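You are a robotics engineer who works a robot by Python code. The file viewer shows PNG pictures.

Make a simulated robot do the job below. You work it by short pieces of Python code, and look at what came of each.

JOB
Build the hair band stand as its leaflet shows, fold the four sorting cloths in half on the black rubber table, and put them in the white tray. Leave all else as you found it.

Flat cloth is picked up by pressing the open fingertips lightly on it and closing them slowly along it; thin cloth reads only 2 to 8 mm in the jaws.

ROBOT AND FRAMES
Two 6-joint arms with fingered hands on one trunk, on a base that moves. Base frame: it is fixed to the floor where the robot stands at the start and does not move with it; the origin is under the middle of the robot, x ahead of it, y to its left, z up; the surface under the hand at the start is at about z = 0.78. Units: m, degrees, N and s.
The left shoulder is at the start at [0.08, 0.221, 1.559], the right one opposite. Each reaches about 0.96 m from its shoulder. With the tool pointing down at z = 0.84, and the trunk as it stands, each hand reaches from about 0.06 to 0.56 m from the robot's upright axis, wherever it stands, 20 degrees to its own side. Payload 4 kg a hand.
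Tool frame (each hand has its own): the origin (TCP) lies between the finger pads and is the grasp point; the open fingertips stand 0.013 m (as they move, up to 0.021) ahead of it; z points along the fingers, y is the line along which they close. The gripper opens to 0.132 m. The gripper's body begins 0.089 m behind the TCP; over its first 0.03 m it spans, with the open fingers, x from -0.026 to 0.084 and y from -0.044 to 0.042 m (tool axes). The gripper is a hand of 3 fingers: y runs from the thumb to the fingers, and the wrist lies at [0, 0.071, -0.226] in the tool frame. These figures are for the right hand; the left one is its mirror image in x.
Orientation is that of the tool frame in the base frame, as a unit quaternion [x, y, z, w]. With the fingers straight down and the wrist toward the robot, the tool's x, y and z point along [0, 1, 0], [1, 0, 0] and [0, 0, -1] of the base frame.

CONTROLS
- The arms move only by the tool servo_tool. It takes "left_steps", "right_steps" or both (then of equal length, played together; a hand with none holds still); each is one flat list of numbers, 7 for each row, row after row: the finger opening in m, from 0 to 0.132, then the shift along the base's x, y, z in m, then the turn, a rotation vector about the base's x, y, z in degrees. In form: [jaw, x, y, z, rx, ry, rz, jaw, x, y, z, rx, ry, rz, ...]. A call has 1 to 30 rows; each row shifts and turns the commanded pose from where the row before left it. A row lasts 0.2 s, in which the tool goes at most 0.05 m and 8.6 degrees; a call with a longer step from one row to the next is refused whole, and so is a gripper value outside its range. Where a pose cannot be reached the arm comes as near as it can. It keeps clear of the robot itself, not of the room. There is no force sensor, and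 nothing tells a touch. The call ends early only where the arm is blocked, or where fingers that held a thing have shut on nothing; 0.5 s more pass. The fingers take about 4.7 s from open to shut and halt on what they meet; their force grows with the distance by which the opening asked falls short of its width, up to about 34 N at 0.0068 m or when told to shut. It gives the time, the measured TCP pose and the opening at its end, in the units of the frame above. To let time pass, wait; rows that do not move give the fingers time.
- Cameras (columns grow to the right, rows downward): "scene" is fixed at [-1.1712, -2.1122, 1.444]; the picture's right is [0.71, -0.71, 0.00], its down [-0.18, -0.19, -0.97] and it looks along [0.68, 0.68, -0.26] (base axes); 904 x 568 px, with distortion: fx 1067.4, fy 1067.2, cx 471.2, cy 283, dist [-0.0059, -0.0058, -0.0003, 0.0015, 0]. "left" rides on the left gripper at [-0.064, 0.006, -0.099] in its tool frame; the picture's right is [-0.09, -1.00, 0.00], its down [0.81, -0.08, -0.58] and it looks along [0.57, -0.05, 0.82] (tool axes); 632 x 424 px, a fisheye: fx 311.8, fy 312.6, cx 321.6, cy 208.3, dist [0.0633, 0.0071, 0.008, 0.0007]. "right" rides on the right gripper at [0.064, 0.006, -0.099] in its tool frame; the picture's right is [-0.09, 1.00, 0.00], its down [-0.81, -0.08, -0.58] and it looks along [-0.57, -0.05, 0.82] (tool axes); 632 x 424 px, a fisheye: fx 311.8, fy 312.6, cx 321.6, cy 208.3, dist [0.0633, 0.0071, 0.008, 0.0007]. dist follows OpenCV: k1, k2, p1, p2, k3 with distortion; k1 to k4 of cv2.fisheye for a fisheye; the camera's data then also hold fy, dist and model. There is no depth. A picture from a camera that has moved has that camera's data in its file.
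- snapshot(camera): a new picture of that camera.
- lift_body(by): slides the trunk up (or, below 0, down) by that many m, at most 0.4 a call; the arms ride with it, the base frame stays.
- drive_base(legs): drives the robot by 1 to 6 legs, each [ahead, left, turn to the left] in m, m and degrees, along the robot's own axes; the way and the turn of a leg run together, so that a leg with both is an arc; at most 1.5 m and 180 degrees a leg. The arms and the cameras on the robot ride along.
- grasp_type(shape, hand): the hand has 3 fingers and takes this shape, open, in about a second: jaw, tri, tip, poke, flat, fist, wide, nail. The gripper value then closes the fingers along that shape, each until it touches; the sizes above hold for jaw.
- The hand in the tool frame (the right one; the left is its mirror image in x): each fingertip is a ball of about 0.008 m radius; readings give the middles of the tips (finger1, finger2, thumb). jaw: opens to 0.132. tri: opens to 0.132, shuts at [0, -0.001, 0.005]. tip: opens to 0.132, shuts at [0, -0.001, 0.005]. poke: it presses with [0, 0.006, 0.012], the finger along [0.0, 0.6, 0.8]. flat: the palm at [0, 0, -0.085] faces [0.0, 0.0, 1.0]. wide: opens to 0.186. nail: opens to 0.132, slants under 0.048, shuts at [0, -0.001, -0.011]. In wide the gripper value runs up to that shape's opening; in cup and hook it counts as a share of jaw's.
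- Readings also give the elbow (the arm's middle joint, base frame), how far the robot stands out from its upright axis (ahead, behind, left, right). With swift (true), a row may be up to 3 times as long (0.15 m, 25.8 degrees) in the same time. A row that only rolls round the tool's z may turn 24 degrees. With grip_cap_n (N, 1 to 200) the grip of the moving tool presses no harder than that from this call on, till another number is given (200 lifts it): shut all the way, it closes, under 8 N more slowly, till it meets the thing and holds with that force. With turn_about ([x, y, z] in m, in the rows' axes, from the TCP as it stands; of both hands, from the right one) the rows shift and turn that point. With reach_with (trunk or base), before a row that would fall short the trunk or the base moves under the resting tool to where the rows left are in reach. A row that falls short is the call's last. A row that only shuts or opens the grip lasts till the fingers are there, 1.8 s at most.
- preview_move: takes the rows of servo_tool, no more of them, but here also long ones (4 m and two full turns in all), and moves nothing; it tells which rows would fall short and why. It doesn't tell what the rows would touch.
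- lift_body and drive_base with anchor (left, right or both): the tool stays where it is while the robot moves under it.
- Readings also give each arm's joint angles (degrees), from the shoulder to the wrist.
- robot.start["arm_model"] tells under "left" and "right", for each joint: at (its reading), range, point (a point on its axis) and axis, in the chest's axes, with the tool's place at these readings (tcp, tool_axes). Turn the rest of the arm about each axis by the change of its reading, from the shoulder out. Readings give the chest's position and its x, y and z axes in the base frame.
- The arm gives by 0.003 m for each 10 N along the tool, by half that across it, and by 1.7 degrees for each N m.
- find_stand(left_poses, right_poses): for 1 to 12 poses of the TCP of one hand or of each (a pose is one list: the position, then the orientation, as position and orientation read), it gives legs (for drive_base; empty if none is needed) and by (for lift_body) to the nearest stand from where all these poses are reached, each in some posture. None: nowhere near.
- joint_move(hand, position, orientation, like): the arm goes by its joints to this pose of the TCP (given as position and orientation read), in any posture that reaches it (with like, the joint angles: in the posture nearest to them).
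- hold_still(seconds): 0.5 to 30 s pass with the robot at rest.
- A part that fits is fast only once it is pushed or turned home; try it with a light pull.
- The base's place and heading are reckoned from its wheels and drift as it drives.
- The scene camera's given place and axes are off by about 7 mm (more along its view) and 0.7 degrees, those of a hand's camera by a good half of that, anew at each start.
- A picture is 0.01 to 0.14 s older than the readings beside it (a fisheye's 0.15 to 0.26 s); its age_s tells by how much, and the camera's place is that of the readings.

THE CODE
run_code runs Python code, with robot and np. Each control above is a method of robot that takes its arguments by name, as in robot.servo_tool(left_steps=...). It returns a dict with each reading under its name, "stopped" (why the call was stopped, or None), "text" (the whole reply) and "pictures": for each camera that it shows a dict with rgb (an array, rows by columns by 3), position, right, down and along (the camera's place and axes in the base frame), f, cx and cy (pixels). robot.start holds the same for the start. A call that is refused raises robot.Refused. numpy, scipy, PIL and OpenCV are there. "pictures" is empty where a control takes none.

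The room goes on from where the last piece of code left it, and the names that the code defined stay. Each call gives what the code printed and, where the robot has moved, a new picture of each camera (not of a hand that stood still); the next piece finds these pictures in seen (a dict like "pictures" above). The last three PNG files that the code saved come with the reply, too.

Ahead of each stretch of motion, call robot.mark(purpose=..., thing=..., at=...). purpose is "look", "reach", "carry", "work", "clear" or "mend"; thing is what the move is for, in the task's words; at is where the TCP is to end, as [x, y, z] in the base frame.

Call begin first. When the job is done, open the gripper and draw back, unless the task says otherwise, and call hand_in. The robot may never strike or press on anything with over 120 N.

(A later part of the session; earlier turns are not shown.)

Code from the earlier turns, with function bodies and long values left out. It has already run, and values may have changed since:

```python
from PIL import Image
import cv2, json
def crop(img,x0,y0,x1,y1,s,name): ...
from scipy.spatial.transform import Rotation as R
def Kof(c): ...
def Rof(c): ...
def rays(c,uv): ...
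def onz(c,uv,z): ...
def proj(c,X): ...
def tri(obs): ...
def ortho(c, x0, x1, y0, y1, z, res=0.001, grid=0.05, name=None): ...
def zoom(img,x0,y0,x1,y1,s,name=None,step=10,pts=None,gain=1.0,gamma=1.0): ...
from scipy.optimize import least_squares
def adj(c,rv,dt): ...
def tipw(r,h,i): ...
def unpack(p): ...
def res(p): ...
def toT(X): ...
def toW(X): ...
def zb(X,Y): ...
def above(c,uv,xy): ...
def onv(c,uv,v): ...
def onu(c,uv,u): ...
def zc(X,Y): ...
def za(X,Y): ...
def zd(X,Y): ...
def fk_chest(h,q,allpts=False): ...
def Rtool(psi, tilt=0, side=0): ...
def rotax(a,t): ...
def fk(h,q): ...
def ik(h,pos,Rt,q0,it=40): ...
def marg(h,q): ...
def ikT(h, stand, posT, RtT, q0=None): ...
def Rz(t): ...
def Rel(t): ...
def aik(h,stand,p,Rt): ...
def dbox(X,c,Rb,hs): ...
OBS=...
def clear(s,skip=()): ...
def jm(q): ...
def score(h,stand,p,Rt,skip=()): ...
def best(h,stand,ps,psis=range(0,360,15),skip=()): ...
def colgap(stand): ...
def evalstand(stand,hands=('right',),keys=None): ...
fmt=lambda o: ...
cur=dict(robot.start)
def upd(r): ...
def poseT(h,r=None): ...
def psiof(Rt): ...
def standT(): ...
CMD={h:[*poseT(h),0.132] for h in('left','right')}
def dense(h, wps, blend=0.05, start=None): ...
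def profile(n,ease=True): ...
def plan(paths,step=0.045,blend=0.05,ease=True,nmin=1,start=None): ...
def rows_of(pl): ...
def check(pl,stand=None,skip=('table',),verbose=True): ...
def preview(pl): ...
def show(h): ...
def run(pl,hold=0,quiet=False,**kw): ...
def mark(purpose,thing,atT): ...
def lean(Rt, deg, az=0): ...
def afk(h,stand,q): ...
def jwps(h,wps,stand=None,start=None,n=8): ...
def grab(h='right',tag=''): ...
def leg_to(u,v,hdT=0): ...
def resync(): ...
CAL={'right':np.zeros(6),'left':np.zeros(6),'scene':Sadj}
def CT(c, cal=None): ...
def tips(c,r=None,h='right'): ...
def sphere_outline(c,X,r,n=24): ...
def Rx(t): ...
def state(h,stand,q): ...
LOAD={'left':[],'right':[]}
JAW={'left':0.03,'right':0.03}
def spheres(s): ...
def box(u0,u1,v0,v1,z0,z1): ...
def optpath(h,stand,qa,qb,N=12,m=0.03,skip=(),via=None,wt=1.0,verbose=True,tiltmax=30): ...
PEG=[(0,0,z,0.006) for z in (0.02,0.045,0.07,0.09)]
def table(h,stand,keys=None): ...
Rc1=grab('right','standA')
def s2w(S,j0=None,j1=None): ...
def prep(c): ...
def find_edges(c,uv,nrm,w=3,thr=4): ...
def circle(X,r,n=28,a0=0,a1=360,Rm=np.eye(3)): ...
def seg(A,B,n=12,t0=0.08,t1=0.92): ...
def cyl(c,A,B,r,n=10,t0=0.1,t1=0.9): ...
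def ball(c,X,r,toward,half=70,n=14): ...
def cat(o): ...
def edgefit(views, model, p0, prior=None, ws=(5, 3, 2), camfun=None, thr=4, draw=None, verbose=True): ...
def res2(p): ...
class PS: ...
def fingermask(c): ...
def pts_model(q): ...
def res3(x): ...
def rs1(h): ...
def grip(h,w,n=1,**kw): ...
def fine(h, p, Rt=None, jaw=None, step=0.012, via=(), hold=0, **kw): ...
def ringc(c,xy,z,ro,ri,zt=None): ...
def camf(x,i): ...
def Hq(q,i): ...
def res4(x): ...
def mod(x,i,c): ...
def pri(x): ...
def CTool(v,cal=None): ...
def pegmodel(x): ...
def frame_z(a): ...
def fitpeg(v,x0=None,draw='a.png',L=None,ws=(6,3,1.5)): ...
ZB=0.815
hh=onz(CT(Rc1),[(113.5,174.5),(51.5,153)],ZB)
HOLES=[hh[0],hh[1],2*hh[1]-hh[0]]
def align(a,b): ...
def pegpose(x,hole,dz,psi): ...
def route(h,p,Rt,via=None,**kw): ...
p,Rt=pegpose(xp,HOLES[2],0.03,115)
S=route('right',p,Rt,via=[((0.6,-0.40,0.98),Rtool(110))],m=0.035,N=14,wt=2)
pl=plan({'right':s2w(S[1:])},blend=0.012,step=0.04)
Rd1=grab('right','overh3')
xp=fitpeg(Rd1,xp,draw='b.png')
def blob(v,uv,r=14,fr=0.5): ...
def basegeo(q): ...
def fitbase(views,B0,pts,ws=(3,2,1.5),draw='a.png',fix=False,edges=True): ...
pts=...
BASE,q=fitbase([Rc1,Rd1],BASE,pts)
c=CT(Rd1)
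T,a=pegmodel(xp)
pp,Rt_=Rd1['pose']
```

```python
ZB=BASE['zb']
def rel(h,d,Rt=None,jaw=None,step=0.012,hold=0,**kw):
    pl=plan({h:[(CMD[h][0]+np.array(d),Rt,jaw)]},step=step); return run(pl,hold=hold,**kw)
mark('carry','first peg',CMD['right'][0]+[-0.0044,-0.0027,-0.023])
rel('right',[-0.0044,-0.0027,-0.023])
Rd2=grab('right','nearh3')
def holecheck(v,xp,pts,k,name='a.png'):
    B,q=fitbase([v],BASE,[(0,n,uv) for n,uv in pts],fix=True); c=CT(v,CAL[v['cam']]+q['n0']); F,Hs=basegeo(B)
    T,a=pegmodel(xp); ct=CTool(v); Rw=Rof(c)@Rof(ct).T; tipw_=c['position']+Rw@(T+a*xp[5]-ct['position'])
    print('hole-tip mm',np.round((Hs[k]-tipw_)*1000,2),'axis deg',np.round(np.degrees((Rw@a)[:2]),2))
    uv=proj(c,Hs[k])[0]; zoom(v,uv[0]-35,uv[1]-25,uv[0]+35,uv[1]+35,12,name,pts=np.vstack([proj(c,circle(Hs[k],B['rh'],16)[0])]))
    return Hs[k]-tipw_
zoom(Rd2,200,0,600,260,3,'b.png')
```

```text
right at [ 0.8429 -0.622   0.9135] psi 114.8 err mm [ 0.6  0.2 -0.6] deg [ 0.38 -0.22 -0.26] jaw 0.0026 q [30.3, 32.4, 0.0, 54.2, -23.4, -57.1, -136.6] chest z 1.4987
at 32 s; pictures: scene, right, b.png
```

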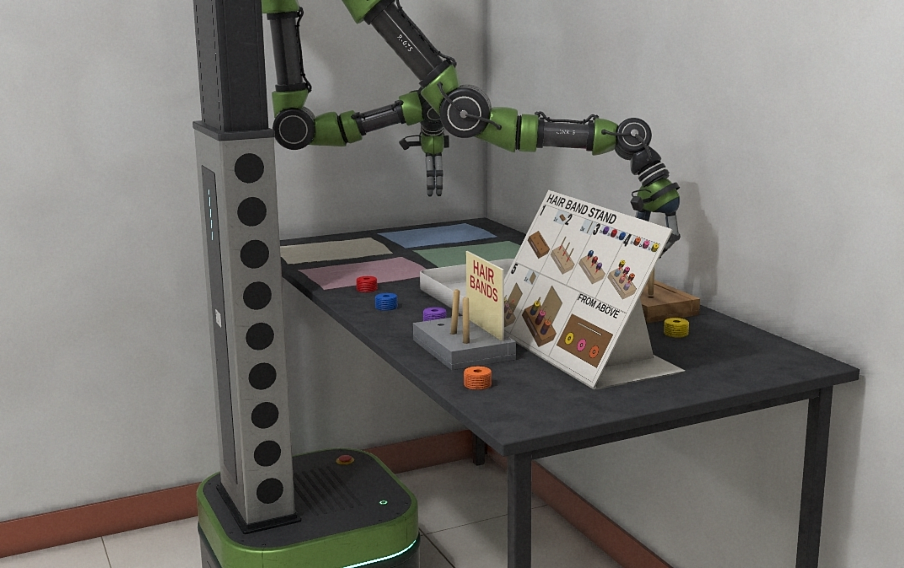

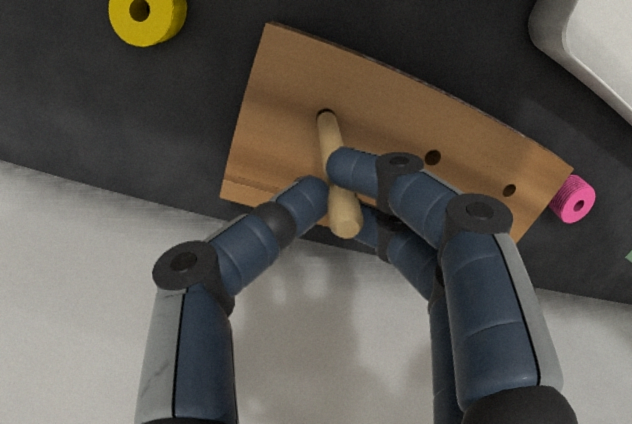

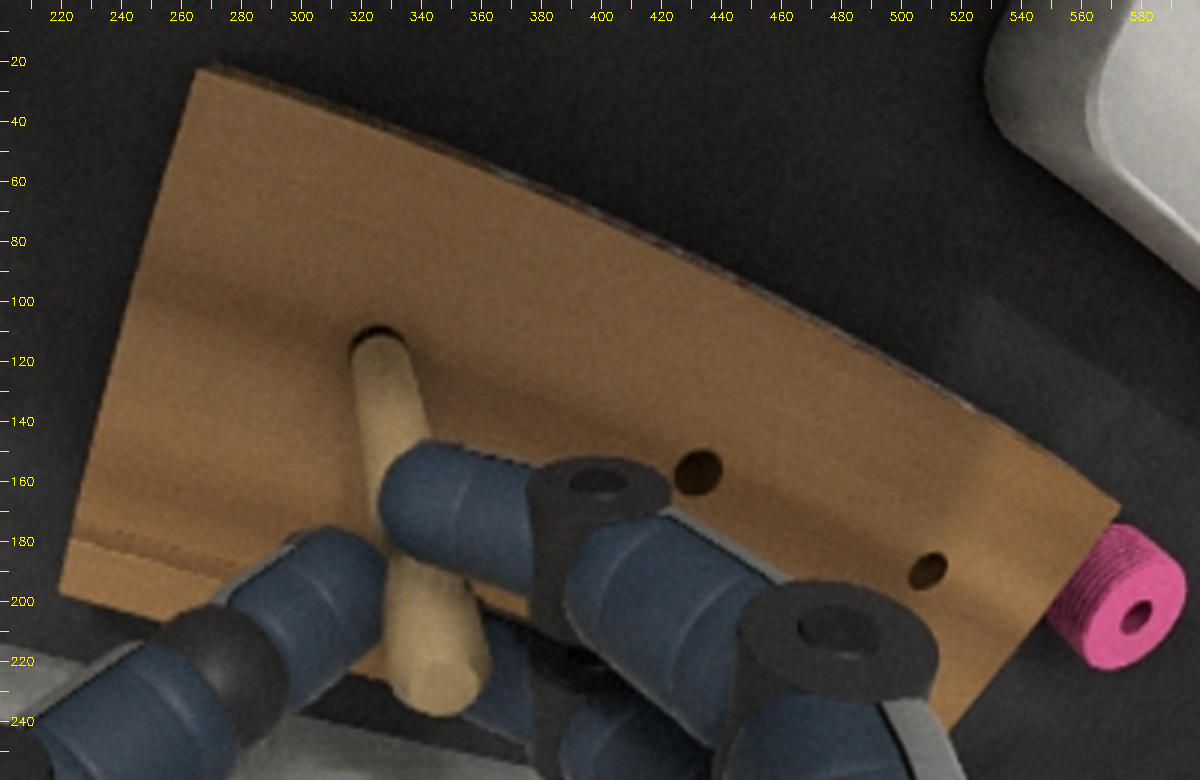

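```python
d=holecheck(Rd2,xp,[('h2',blob(Rd2,(432.5,157),10)),('h1',blob(Rd2,(508.7,189.7),9)),('fr',(264.7,22.5)),('br',(219,197)),('fl',(572.7,169.3))],2)
if np.linalg.norm(d[:2])<0.0012:
    mark('work','first peg',CMD['right'][0]+[0,0,-0.026])
    pl=plan({'right':[(CMD['right'][0]+[d[0]*0.6,d[1]*0.6,-0.003],),(CMD['right'][0]+[d[0]*0.6,d[1]*0.6,-0.026],)]},step=0.004,blend=0.001); run(pl)
    Rd3=grab('right','in3'); xp3=fitpeg(Rd3,np.r_[xp[:5],0.09,xp[6]],draw='b.png',L=0.09,ws=(4,2,1.5)); print(cur['right_fingertips'])
```

```text
res [ 0.3 -0.3 -0.2  0.3 -0.1  0.5 -0.5 -0.1  0.2 -0.4]
{'h2': [0.8442, -0.5323], 'zb': 0.8159, 'ba': -0.0204, 'sp': 0.0853, 'uf': -0.0444, 'ub': 0.0846, 'hw': 0.1402, 'rh': 0.0064, 'n0': [-0.0004, 0.0002, 0.0001, 0.0, 0.0001, -0.0001]}
hole-tip mm [ 0.08 -0.8  -3.96] axis deg [0.42 0.46]
right at [ 0.8446 -0.6265  0.8958] psi 114.8 err mm [ 2.2 -3.8  7.7] deg [ 0.36 -0.47 -0.26] jaw 0.0016 q [30.6, 34.4, 0.0, 47.6, -24.5, -52.6, -134.6] chest z 1.4988
edges 35 median px 0.33 90% 0.91
top [-0.0007  0.0064 -0.0188] tilt deg [ 1.3955 -2.8159] L 0.09 rt 0.0052 tip [0.0015 0.002  0.0711] sd [0.0006 0.0001 0.0007 0.005  0.002  0.0003 0.0001]
[[0.013, 0.0013, 0.0015], [-0.0114, 0.002, 0.0027], [-0.0004, -0.0076, 0.003]]
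at 34 s; pictures: scene, right, a.png, b.png
```

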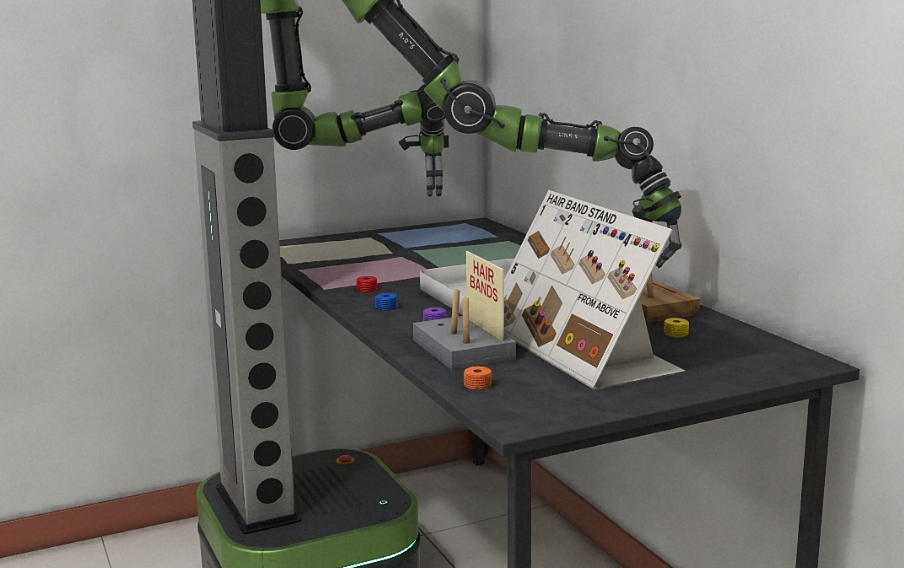

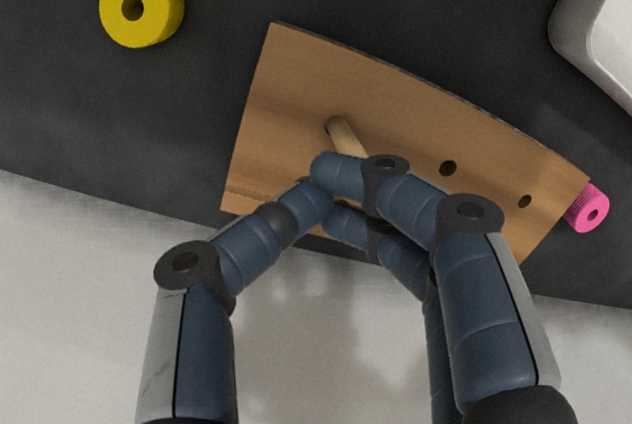

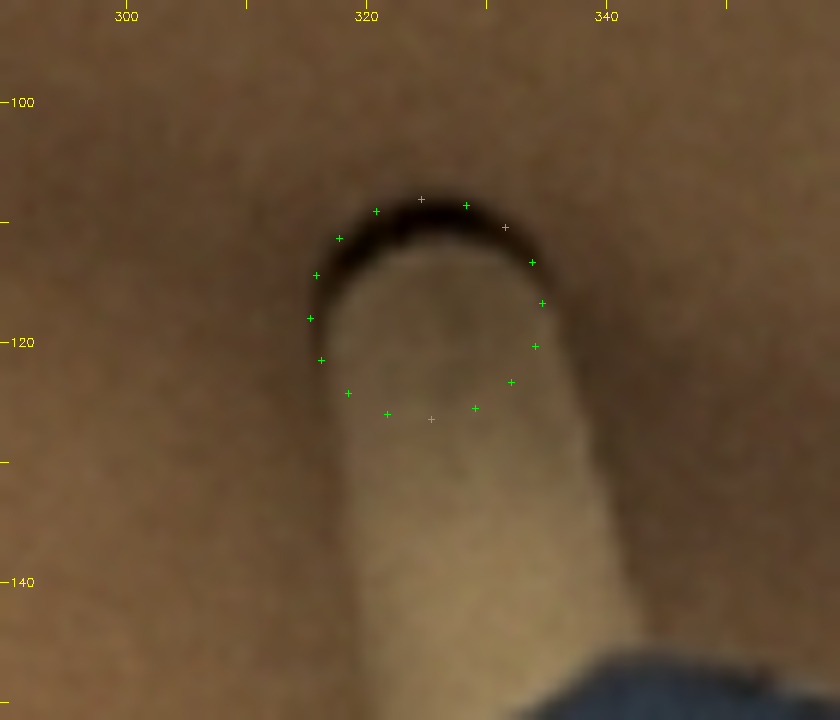

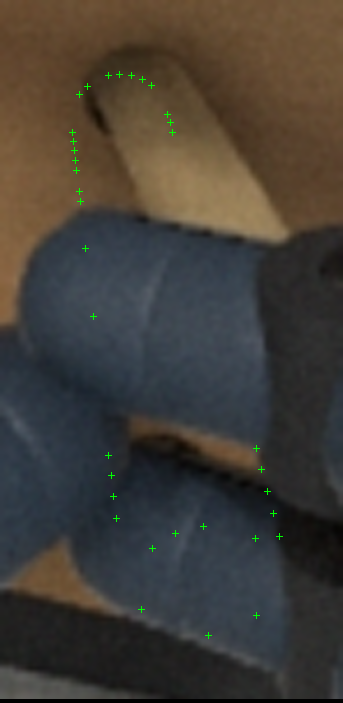

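```python
Sn=grab('scene')
zoom(Rd3,280,90,480,270,6,'a.png',gamma=0.7)
zoom(Sn,610,180,730,330,7,'b.png',gamma=0.7)
print(cur['text'])
```

```text
t: 34.1
left_position: [0.6531, -0.1297, 0.9514]
left_orientation: [0.945, -0.328, 0.0, 0.0]
left_gripper_width: 0.06
left_shape: jaw
left_fingertips: [[-0.0113, 0.0378, 0.0053], [0.0122, 0.0378, 0.0052], [-0.0004, -0.0389, 0.0036]]
left_joint angles: [-22.8, -4.3, 0.0, 109.9, -41.3, -103.7, -97.9]
left_elbow: [0.353, 0.04, 1.122]
right_position: [0.5961, -0.8663, 0.8958]
right_orientation: [-0.051, 0.998, 0.029, 0.01]
right_gripper_width: 0.0016
right_shape: jaw
right_fingertips: [[0.013, 0.0013, 0.0015], [-0.0114, 0.002, 0.0027], [-0.0004, -0.0076, 0.003]]
right_joint angles: [30.6, 34.4, 0.0, 47.6, -24.5, -52.6, -134.6]
right_elbow: [0.366, -0.556, 1.211]
right joints allow a turn about the tool's z of: [30.0, -20.0]
trunk travel left (down, up): [-0.751, 0.089]
robot x, y, heading: [0.1996, -0.139, -18.4]
stands out: [0.65, 0.29, 0.31, 0.62]
chest position: [0.2015, -0.1391, 1.4988]
chest axes: [[0.9486, -0.3164, -0.0009], [0.3164, 0.9486, 0.0006], [0.0006, -0.0009, 1.0]]
at 35 s; pictures: a.png, b.png
```

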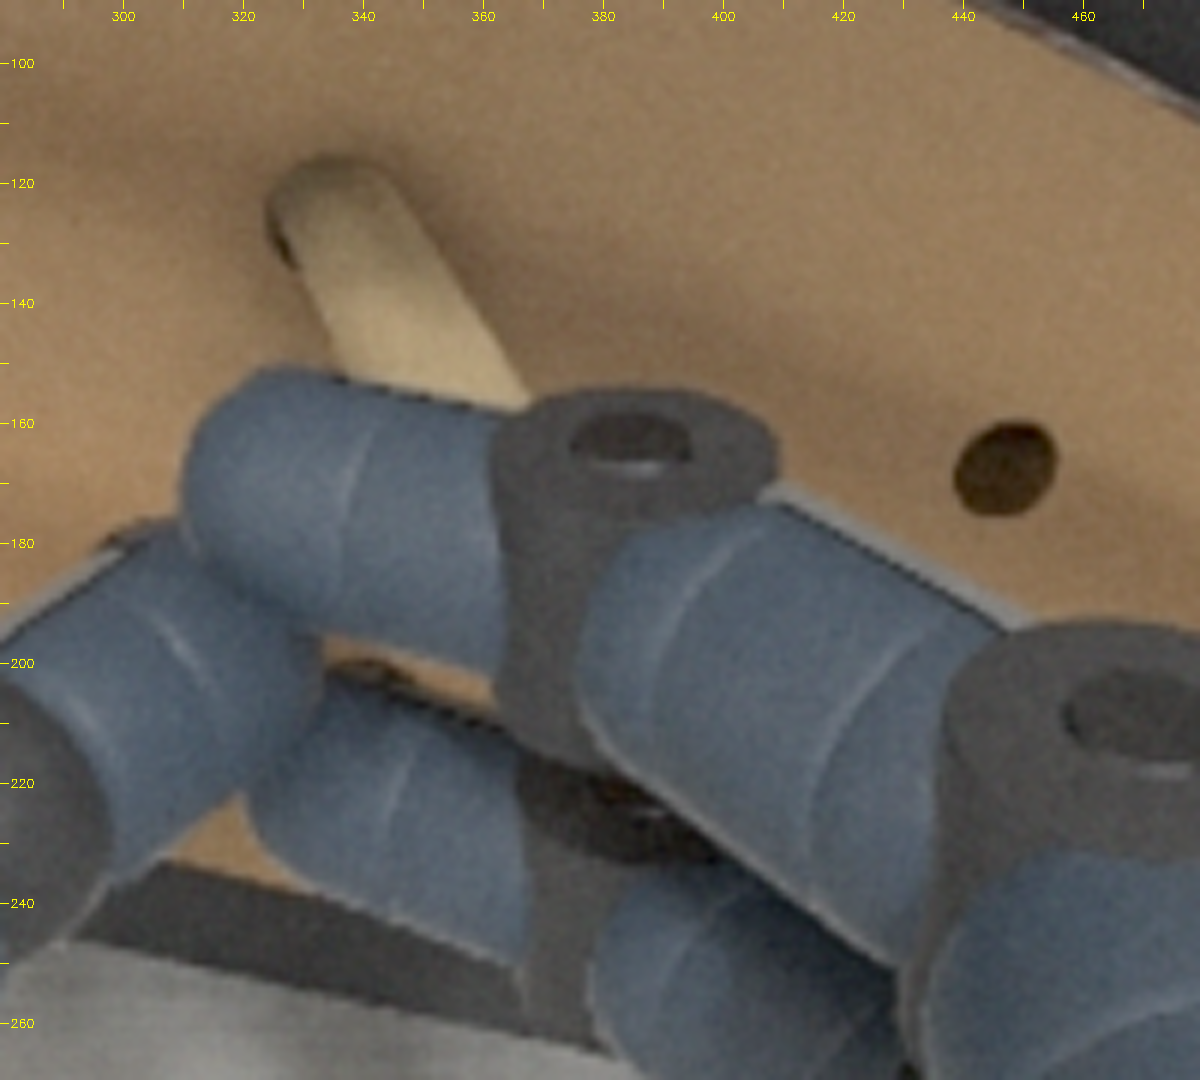

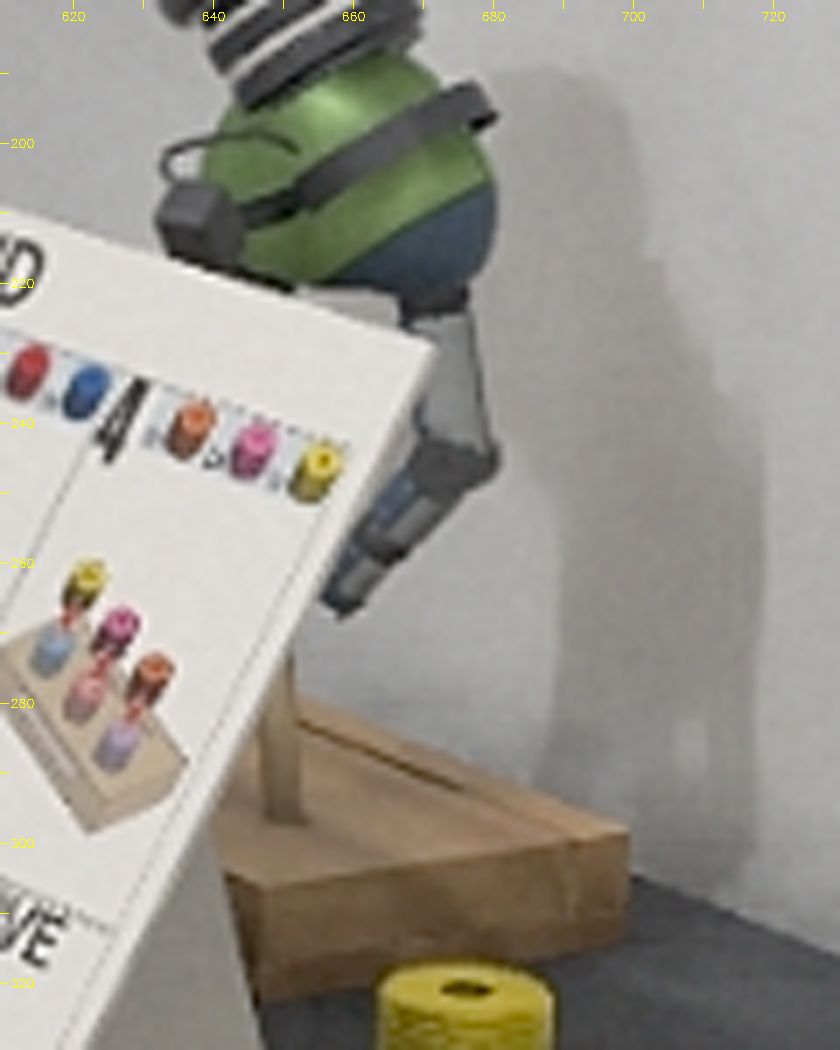

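```python
B3,q=fitbase([Rd3],BASE,[(0,'h2',blob(Rd3,(447.5,167.5),10)),(0,'h1',blob(Rd3,(525,201),9)),(0,'fr',(271,23)),(0,'br',(220,209)),(0,'fl',(589,177))],fix=True)
c=CT(Rd3,CAL['right']+q['n0']); F,Hs=basegeo(B3); print(Hs[2],proj(c,Hs[2]))
cs2=CT(Sn); off=np.array([649.8,296.5])-proj(cs2,Hs[2])[0]; print('scene offset',off)
cs2['cx']+=off[0]; cs2['cy']+=off[1]
def mod(x,i,c):
    A=Hs[2]+[x[0],x[1],0]; a=np.array([x[2],x[3],1]); a/=np.linalg.norm(a)
    return cyl(c,A,A+a*0.04,0.006,12,0.15,0.8 if i==0 else 0.95)
for x0 in ([0,0,0,0.12],[0,0,0.1,0.2]):
    x,sd=edgefit([Rd3,Sn],mod,x0,prior=lambda x:x[:2]/0.001,ws=(5,3,1.5),camfun=lambda p,i:[c,cs2][i],thr=2,draw='a.png'); print(x,np.degrees(np.arctan(x[2:])),sd)
A=Hs[2]+[x[0],x[1],0]; a=np.array([x[2],x[3],1]); a/=np.linalg.norm(a); pp,Rt_=Rd3['pose']
for l in(0.07,0.076,0.087,0.1,0.108): print(l,A+a*l,Rt_.T@(A+a*l-pp),proj(c,A+a*l))
```

```text
res [ 0.4  0.2 -0.2 -0.4 -0.7 -0.3 -0.   0.2  0.2  1.4]
{'h2': [0.8436, -0.5323], 'zb': 0.8158, 'ba': -0.0203, 'sp': 0.0853, 'uf': -0.0444, 'ub': 0.0846, 'hw': 0.1401, 'rh': 0.0064, 'n0': [-0.0007, 0.0005, 0.0003, 0.0, 0.0002, -0.0003]}
[ 0.8419 -0.6176  0.8158] [[335.0025 125.6154]]
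scene offset [ 0.2692 -1.5917]
edges 46 median px 0.24 90% 0.66
[-0.0004  0.0008 -0.0489  0.0753] [-2.8023  4.3041] [0.0006 0.0007 0.0341 0.0389]
edges 47 median px 0.30 90% 0.67
[-0.0004  0.0008 -0.0518  0.0745] [-2.9668  4.2634] [0.0006 0.0007 0.0328 0.0385]
0.07 [ 0.8379 -0.6116  0.8855] [0.0001 0.0157 0.0112] [[366.8936 181.955 ]]
0.076 [ 0.8376 -0.6111  0.8915] [0.     0.0166 0.0053] [[370.7751 189.3448]]
0.087 [ 0.837  -0.6103  0.9024] [-0.      0.0182 -0.0056] [[378.6766 204.5231]]
0.1 [ 0.8363 -0.6093  0.9154] [-0.0001  0.0201 -0.0184] [[389.5429 225.6997]]
0.108 [ 0.8359 -0.6088  0.9233] [-0.0002  0.0213 -0.0264] [[397.1919 240.8239]]
at 35 s; pictures: a.png
```

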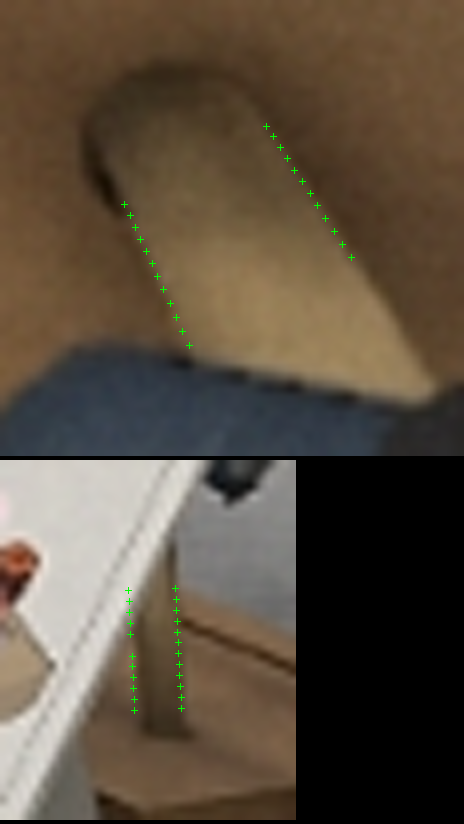

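```python
mark('clear','first peg',CMD['right'][0]+[0,0,0.03])
rel('right',[0,0,0.03],step=0.008)
Rd4=grab('right','off3'); Sn=grab('scene'); print(cur['right_fingertips'])
a=zoom(Rd4,260,70,440,250,5,gamma=0.7); b=zoom(Sn,610,210,730,330,7.5,gamma=0.7); Image.fromarray(np.hstack([a,b])).save('a.png')
```

```text
STOPPED stopped in row 5 (right hand): the held thing left the tool; the commanded pose is now the measured one
t: 36.3
left_position: [0.6536, -0.1298, 0.9515]
left_orientation: [0.945, -0.328, -0.001, 0.0]
left_gripper_width: 0.06
left_shape: jaw
left_fingertips: [[-0.0113, 0.0378, 0.0053], [0.0122, 0.0378, 0.0052], [-0.0004, -0.0389, 0.0036]]
left_joint angles: [-22.9, -4.4, 0.0, 110.1, -41.3, -103.8, -98.0]
left_elbow: [0.353, 0.041, 1.122]
right_position: [0.5954, -0.8617, 0.9175]
right_orientation: [-0.051, 0.998, 0.029, 0.008]
right_gripper_width: 0.0
right_shape: jaw
right_fingertips: [[0.0116, 0.0039, 0.0058], [-0.0114, 0.0042, 0.0044], [-0.0001, -0.0062, 0.0028]]
right_joint angles: [30.4, 32.3, 0.0, 55.1, -23.2, -57.8, -137.0]
right_elbow: [0.359, -0.547, 1.202]
right joints allow a turn about the tool's z of: [50.0, -20.0]
trunk travel left (down, up): [-0.751, 0.089]
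robot x, y, heading: [0.1996, -0.1389, -18.4]
stands out: [0.65, 0.29, 0.31, 0.62]
chest position: [0.2032, -0.14, 1.4987]
chest axes: [[0.9487, -0.3161, -0.0022], [0.3161, 0.9487, 0.0009], [0.0018, -0.0016, 1.0]]
stopped in row 5 (right hand): the held thing left the tool; the commanded pose is now the measured one
right at [ 0.8424 -0.6224  0.9175] psi 114.8 err mm [0. 0. 0.] deg [0. 0. 0.] jaw 0.0 q [30.4, 32.3, 0.0, 55.1, -23.2, -57.8, -137.0] chest z 1.4987
[[0.0116, 0.0039, 0.0058], [-0.0114, 0.0042, 0.0044], [-0.0001, -0.0062, 0.0028]]
at 36 s; pictures: scene, right, a.png
```

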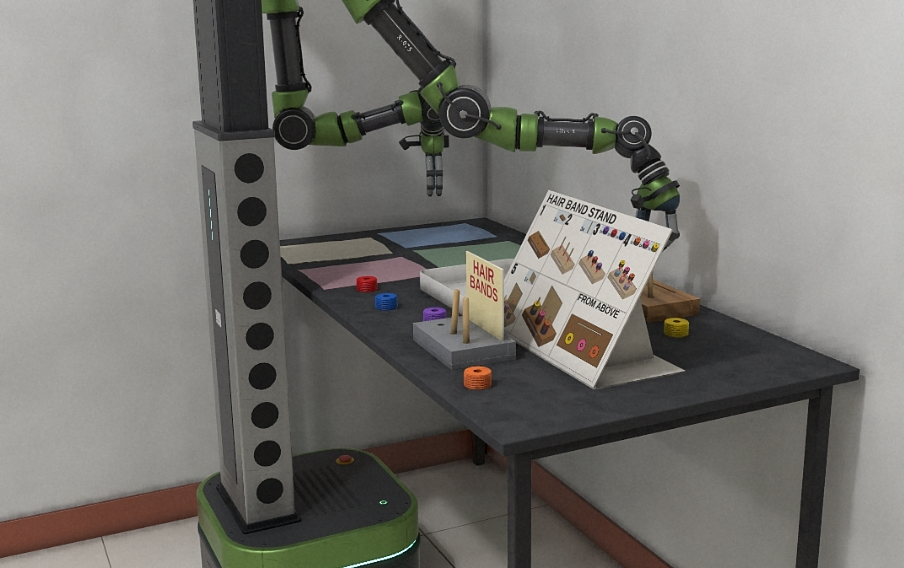

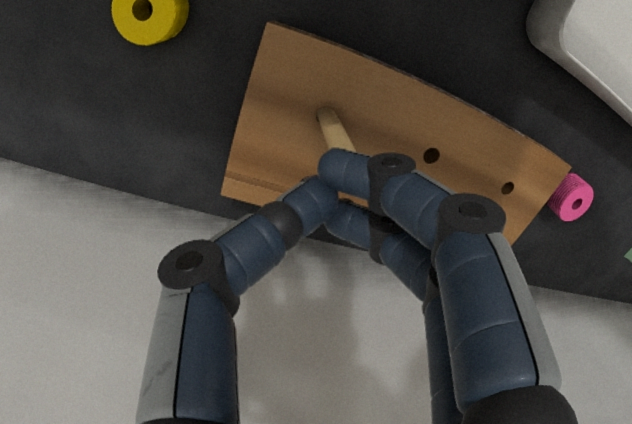

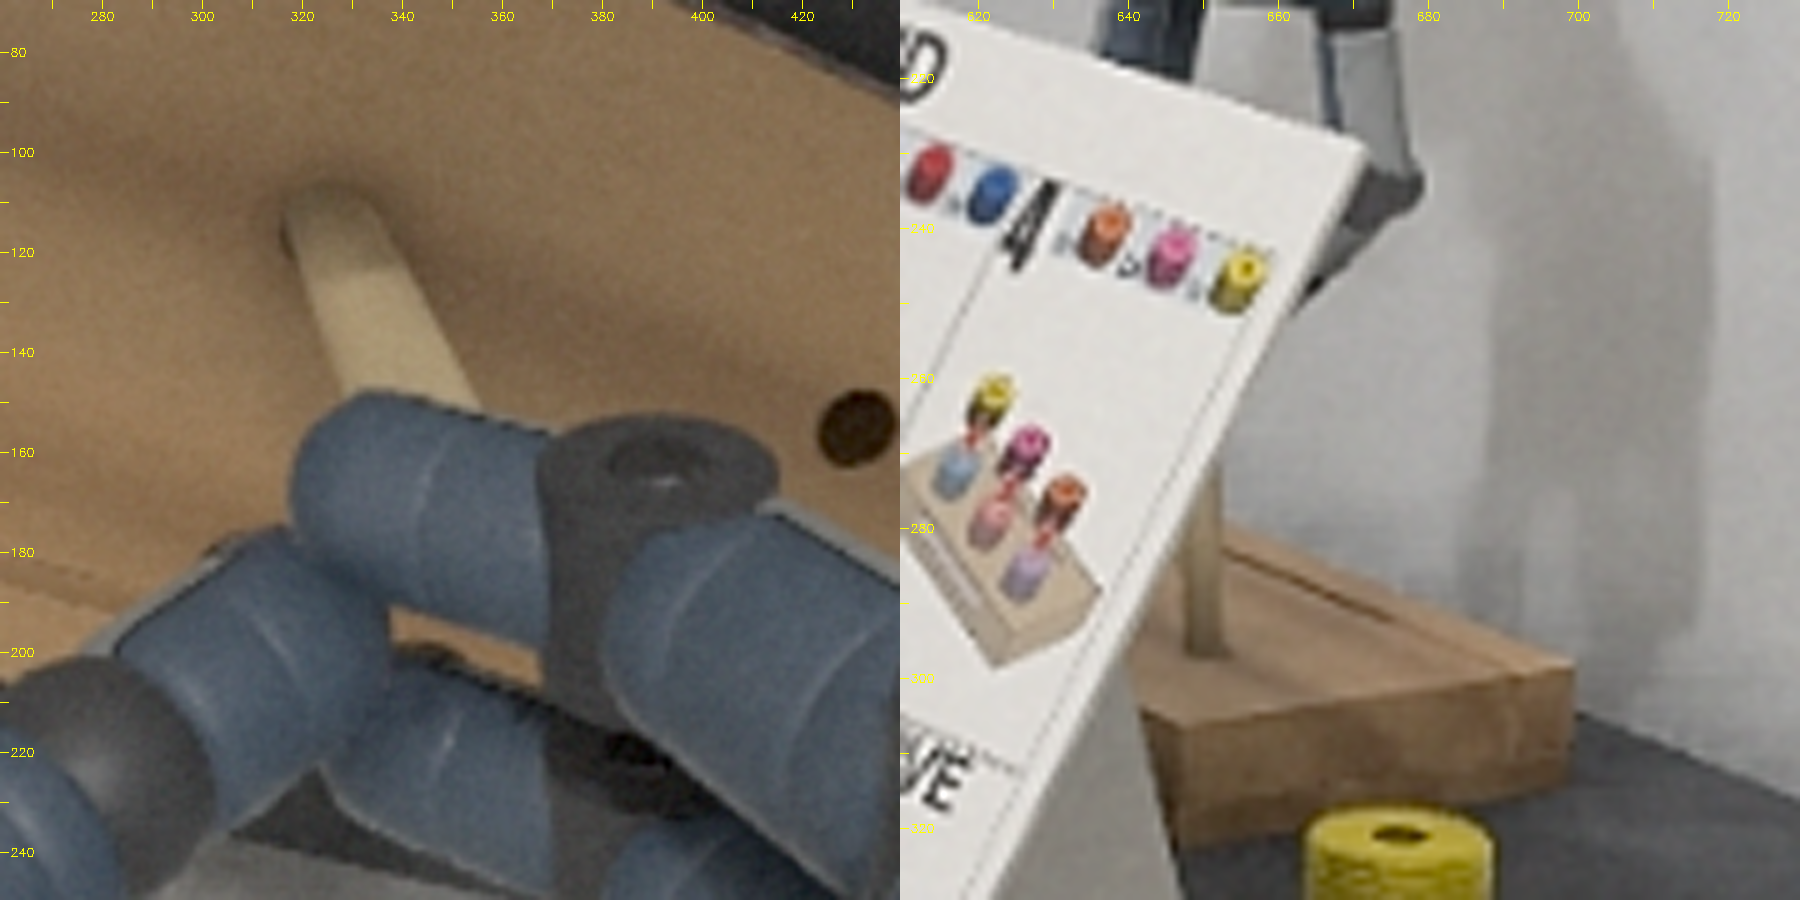

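```python
mark('mend','first peg',CMD['right'][0]+[0,0,0.006])
pl=plan({'right':[(CMD['right'][0]+[0,0.002,0.006],Rtool(115),0.036)]},step=0.008,nmin=3); run(pl,hold=2)
Rd5=grab('right','off3open'); print(cur['right_fingertips'])
zoom(Rd5,260,70,440,250,5,'a.png',gamma=0.7)
```

```text
right at [ 0.8425 -0.6202  0.9234] psi 114.7 err mm [ 0.1  0.2 -0.1] deg [ 0.15 -0.06 -0.26] jaw 0.0353 q [29.1, 30.2, 0.0, 59.0, -26.7, -58.1, -135.4] chest z 1.4987
[[0.0122, 0.0257, 0.0055], [-0.0123, 0.0254, 0.0051], [0.0, -0.0278, 0.0036]]
at 37 s; pictures: scene, right, a.png
```

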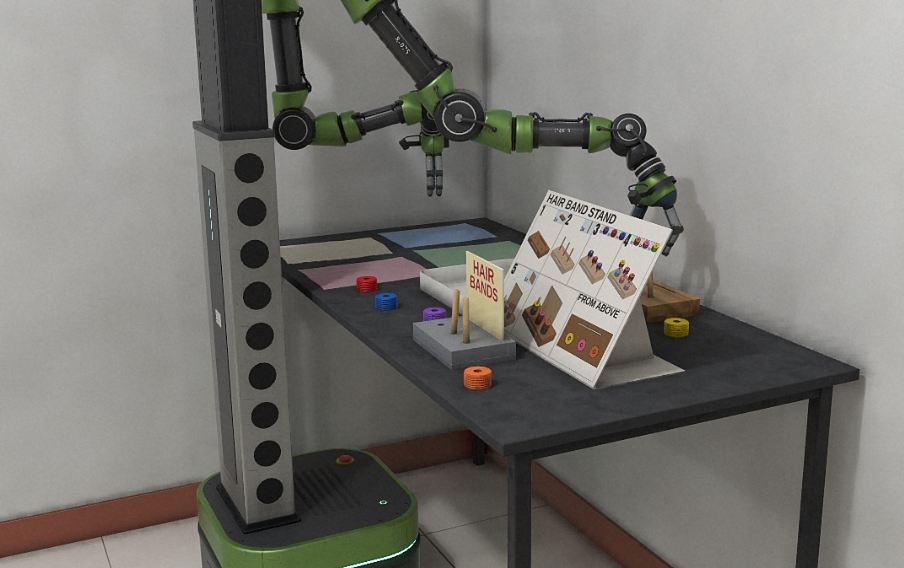

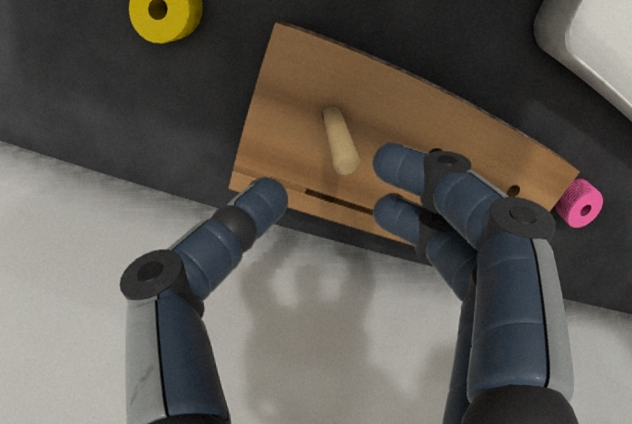

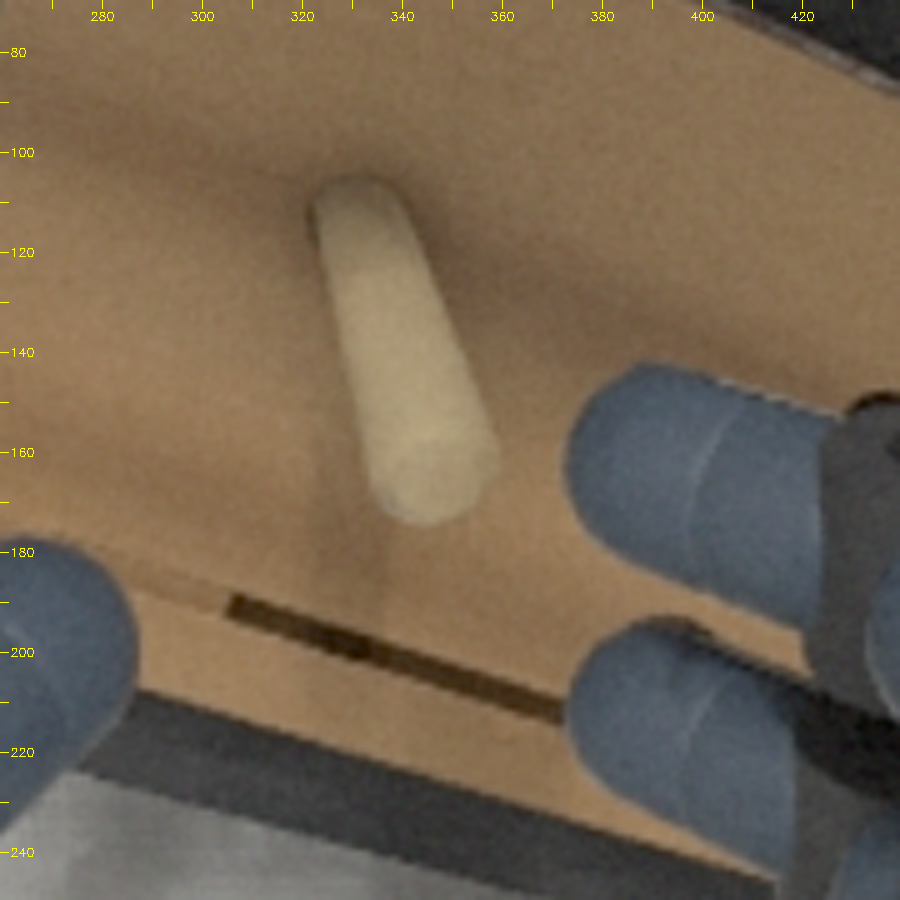

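```python
Sn=grab('scene')
def basepts(v,B,names):
    c=CT(v); F,Hs=basegeo(B); N={'h1':Hs[0],'h2':Hs[1],'h3':Hs[2],'fl':F(B['uf'],B['hw']),'fr':F(B['uf'],-B['hw']),'bl':F(B['ub'],B['hw']),'br':F(B['ub'],-B['hw'])}
    return {n:proj(c,N[n])[0] for n in names}
print(basepts(Rd5,BASE,['h1','h3','fr','br','fl']))
B3,q=fitbase([Rd5],BASE,[(0,'h1',blob(Rd5,(513,191),8)),(0,'fr',(276,23.5)),(0,'br',(229,188)),(0,'fl',(578,172.5))],fix=True)
c=CT(Rd5,CAL['right']+q['n0']); F,Hs=basegeo(B3); print(Hs[2],proj(c,Hs[2]))
def standpeg(v,c,hole,x0,Sn=None,draw='a.png',ws=(5,3,1.5)):
    views=[v]; cams=[c]
    if Sn is not None:
        c2=CT(Sn); c2['cx']+=off[0]; c2['cy']+=off[1]; views.append(Sn); cams.append(c2)
    def mod(x,i,c):
        A=hole+[x[0],x[1],0]; a=np.array([x[2],x[3],1]); a/=np.linalg.norm(a); Fr=frame_z(a)
        if i==1: return cyl(c,A,A+a*0.04,0.006,12,0.15,0.95)
        d=A-c['position']; an=np.degrees(np.arctan2(d@Fr[:,1],d@Fr[:,0]))
        return cat([cyl(c,A,A+a*(x[4]-0.004),0.006,24,0.05,1),circle(A+a*x[4],0.0041,8,an-50,an+60,Rm=Fr)])
    x,sd=edgefit(views,mod,x0,prior=lambda x:x[:2]/0.0007,ws=ws,camfun=lambda p,i:cams[i],thr=2,draw=draw)
    print('foot off',x[:2],'lean deg',np.degrees(np.arctan(x[2:4])),'len',x[4],'sd',sd); return x
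x=standpeg(Rd5,c,Hs[2],[0,0.0007,-0.05,0.075,0.085],Sn)
```

```text
{'h1': array([512.9859, 191.871 ]), 'h3': array([331.6517, 115.1043]), 'fr': array([275.0992,  24.3761]), 'br': array([228.7651, 189.2099]), 'fl': array([578.8334, 172.8166])}
res [-0.1 -0.1  0.  -0.1 -0.2  0.3  0.5  0.5]
{'h2': [0.8442, -0.5311], 'zb': 0.8159, 'ba': -0.0233, 'sp': 0.0853, 'uf': -0.0444, 'ub': 0.0846, 'hw': 0.1402, 'rh': 0.0064, 'n0': [-0.0005, 0.0005, 0.0003, 0.0, 0.0001, -0.0001]}
[ 0.8422 -0.6164  0.8159] [[332.0893 114.3728]]
edges 73 median px 0.18 90% 0.67
foot off [ 0. -0.] lean deg [-3.0073  2.453 ] len 0.08736422801856043 sd [0.0004 0.0003 0.0102 0.0078 0.0014]
at 37 s; pictures: a.png
```

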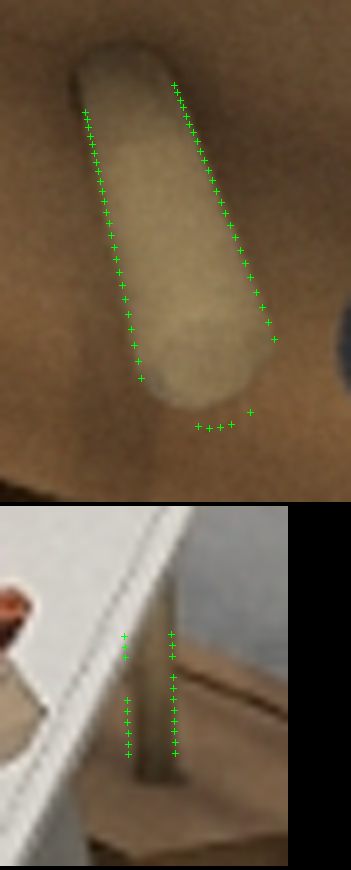

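```python
top=onz(c,[(345,165.3)],0.9005)[0]; print('top',top,'hole',Hs[2])
H3=Hs[2].copy(); Rp=Rtool(115); thumb=np.array([0,-0.0272,0.0036])
def tcp_for_thumb(X): return np.array(X)+[0,0,0.008]-Rp@thumb
e=poseT('right')[0]-CMD['right'][0]
p1=tcp_for_thumb(top)-e; p2=tcp_for_thumb([H3[0],H3[1],top[2]])-e
mark('work','first peg',p2-[0,0,0.011])
pl=plan({'right':[(p1+[0,0,0.007],Rp),(p1-[0,0,0.001],)]},step=0.012,blend=0.003); check(pl); run(pl,grip_cap_n=200)
Rd6=grab('right','touch3')
pl=plan({'right':[(p2-[0,0,0.002],),(p2-[0,0,0.011],)]},step=0.003,blend=0.001); run(pl); print(cur['right_fingertips'])
Rd7=grab('right','press3')
a=zoom(Rd6,200,80,380,240,4,gamma=0.7); b=zoom(Rd7,200,80,380,240,4,gamma=0.7); Image.fromarray(np.hstack([a,b])).save('a.png')
```

```text
top [ 0.8372 -0.6145  0.9005] hole [ 0.8422 -0.6164  0.8159]
right 5 rows; leaflet 0.071@5 base -0.002@5 joint 36.707@0 reach 0.058@0 sing 57.858@0 | max dq 3.0 end [ 27.  25.   0.  65. -27. -60. 134.]
right at [ 0.8258 -0.5902  0.9145] psi 114.7 err mm [ 0.2 -0.3  3.3] deg [-0.13 -0.3  -0.26] jaw 0.0358 q [27.2, 24.7, 0.0, 66.1, -27.4, -60.2, -134.1] chest z 1.4988
right at [ 0.8335 -0.5933  0.9129] psi 114.9 err mm [ 2.9 -1.4 11.7] deg [-1.1  -0.94 -0.14] jaw 0.0362 q [26.9, 26.0, 0.0, 63.3, -28.8, -58.1, -132.5] chest z 1.4989
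[[0.0122, 0.0257, 0.0055], [-0.0123, 0.0254, 0.0051], [0.0, -0.0278, 0.0036]]
at 41 s; pictures: scene, right, a.png
```

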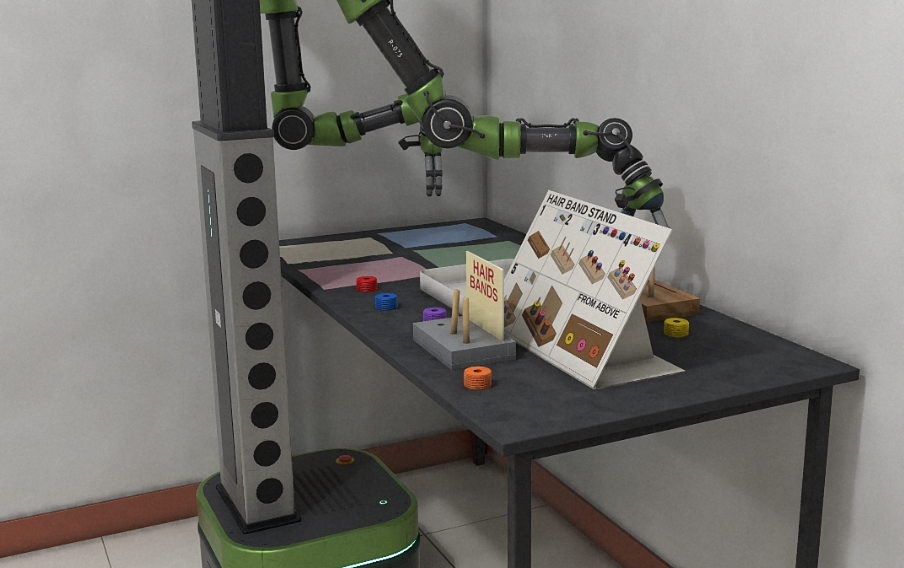

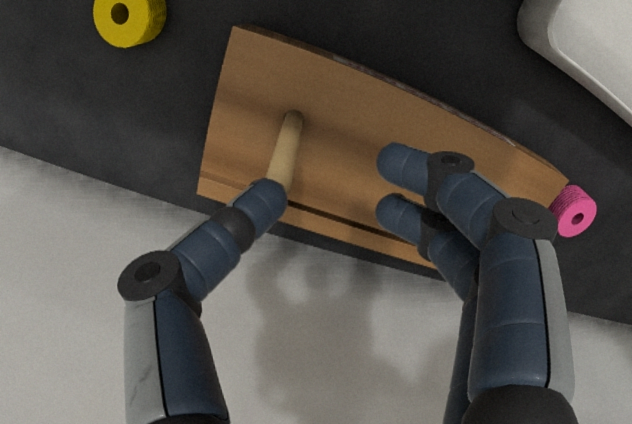

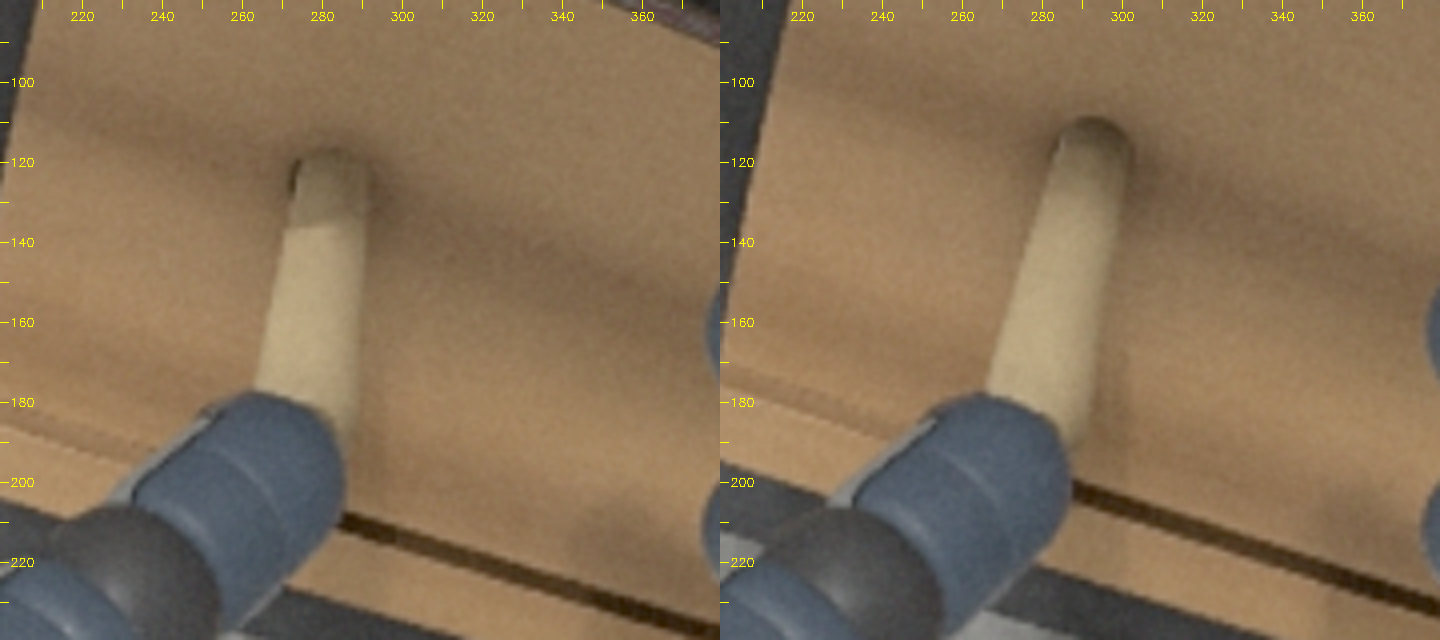

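```python
Sn=grab('scene')
def basecam(v,pts):
    B,q=fitbase([v],BASE,[(0,n,uv) for n,uv in pts],fix=True); return CT(v,CAL[v['cam']]+q['n0']),basegeo(B)[1],B
def corner(v,uv,w=4):
    g=cv2.cvtColor(v['rgb'],cv2.COLOR_RGB2GRAY).astype(np.float32); p=np.array([[uv]],np.float32)
    cv2.cornerSubPix(g,p,(w,w),(-1,-1),(cv2.TERM_CRITERIA_EPS+cv2.TERM_CRITERIA_MAX_ITER,30,0.01)); return p[0,0].astype(float)
def autobase(v,names):
    pp=basepts(v,BASE,names); return basecam(v,[(n,blob(v,np.round(uv),10) if n[0]=='h' else corner(v,uv)) for n,uv in pp.items()])
def leanfit(v,c,hole,Sn=None,t1=0.065,draw='a.png'):
    views=[v]; cams=[c]
    def mod(x,i,c):
        A=hole+[x[0],x[1],0]; a=np.array([x[2],x[3],1]); a/=np.linalg.norm(a); return cyl(c,A,A+a*t1,0.006,24,0.08,1)
    x,sd=edgefit(views,mod,[0,0,0,0],prior=lambda x:np.r_[x[:2]/0.0007,x[2:]/0.05],ws=(6,3,1.5),camfun=lambda p,i:cams[i],thr=2,draw=draw)
    print('foot',x[:2],'lean deg',np.degrees(x[2:]),'sd',np.degrees(sd[2:])); return x
for v in (Rd6,Rd7):
    c,Hs,B=autobase(v,['fr','br','fl']); leanfit(v,c,Hs[2])
    pp,Rt_=v['pose']; print('thumb rel hole',pp+Rt_@thumb-Hs[2])
zoom(Sn,610,210,730,330,7.5,'b.png',gamma=0.7)
```

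```text
res [-0.   0.3 -0.  -0.5  0.2  0. ]
{'h2': [0.8431, -0.5317], 'zb': 0.816, 'ba': -0.0193, 'sp': 0.0852, 'uf': -0.0444, 'ub': 0.0846, 'hw': 0.1402, 'rh': 0.0064, 'n0': [0.0003, 0.0006, 0.0004, -0.0, -0.0, 0.0]}
edges 48 median px 0.14 90% 0.37
foot [-0.      0.0005] lean deg [0.8284 3.8919] sd [1.0568 0.2037]
thumb rel hole [-0.0042  0.002   0.095 ]
res [-0.2  0.1  0.2 -0.3  0.1  0.1]
{'h2': [0.8441, -0.5312], 'zb': 0.816, 'ba': -0.0214, 'sp': 0.0852, 'uf': -0.0444, 'ub': 0.0846, 'hw': 0.1402, 'rh': 0.0064, 'n0': [0.0004, 0.0006, 0.0004, 0.0, -0.0, 0.0]}
edges 47 median px 0.20 90% 0.61
foot [ 0.0009 -0.0003] lean deg [5.9326 2.0521] sd [1.2934 0.1635]
thumb rel hole [ 0.0027 -0.0017  0.094 ]
at 42 s; pictures: a.png, b.png
```

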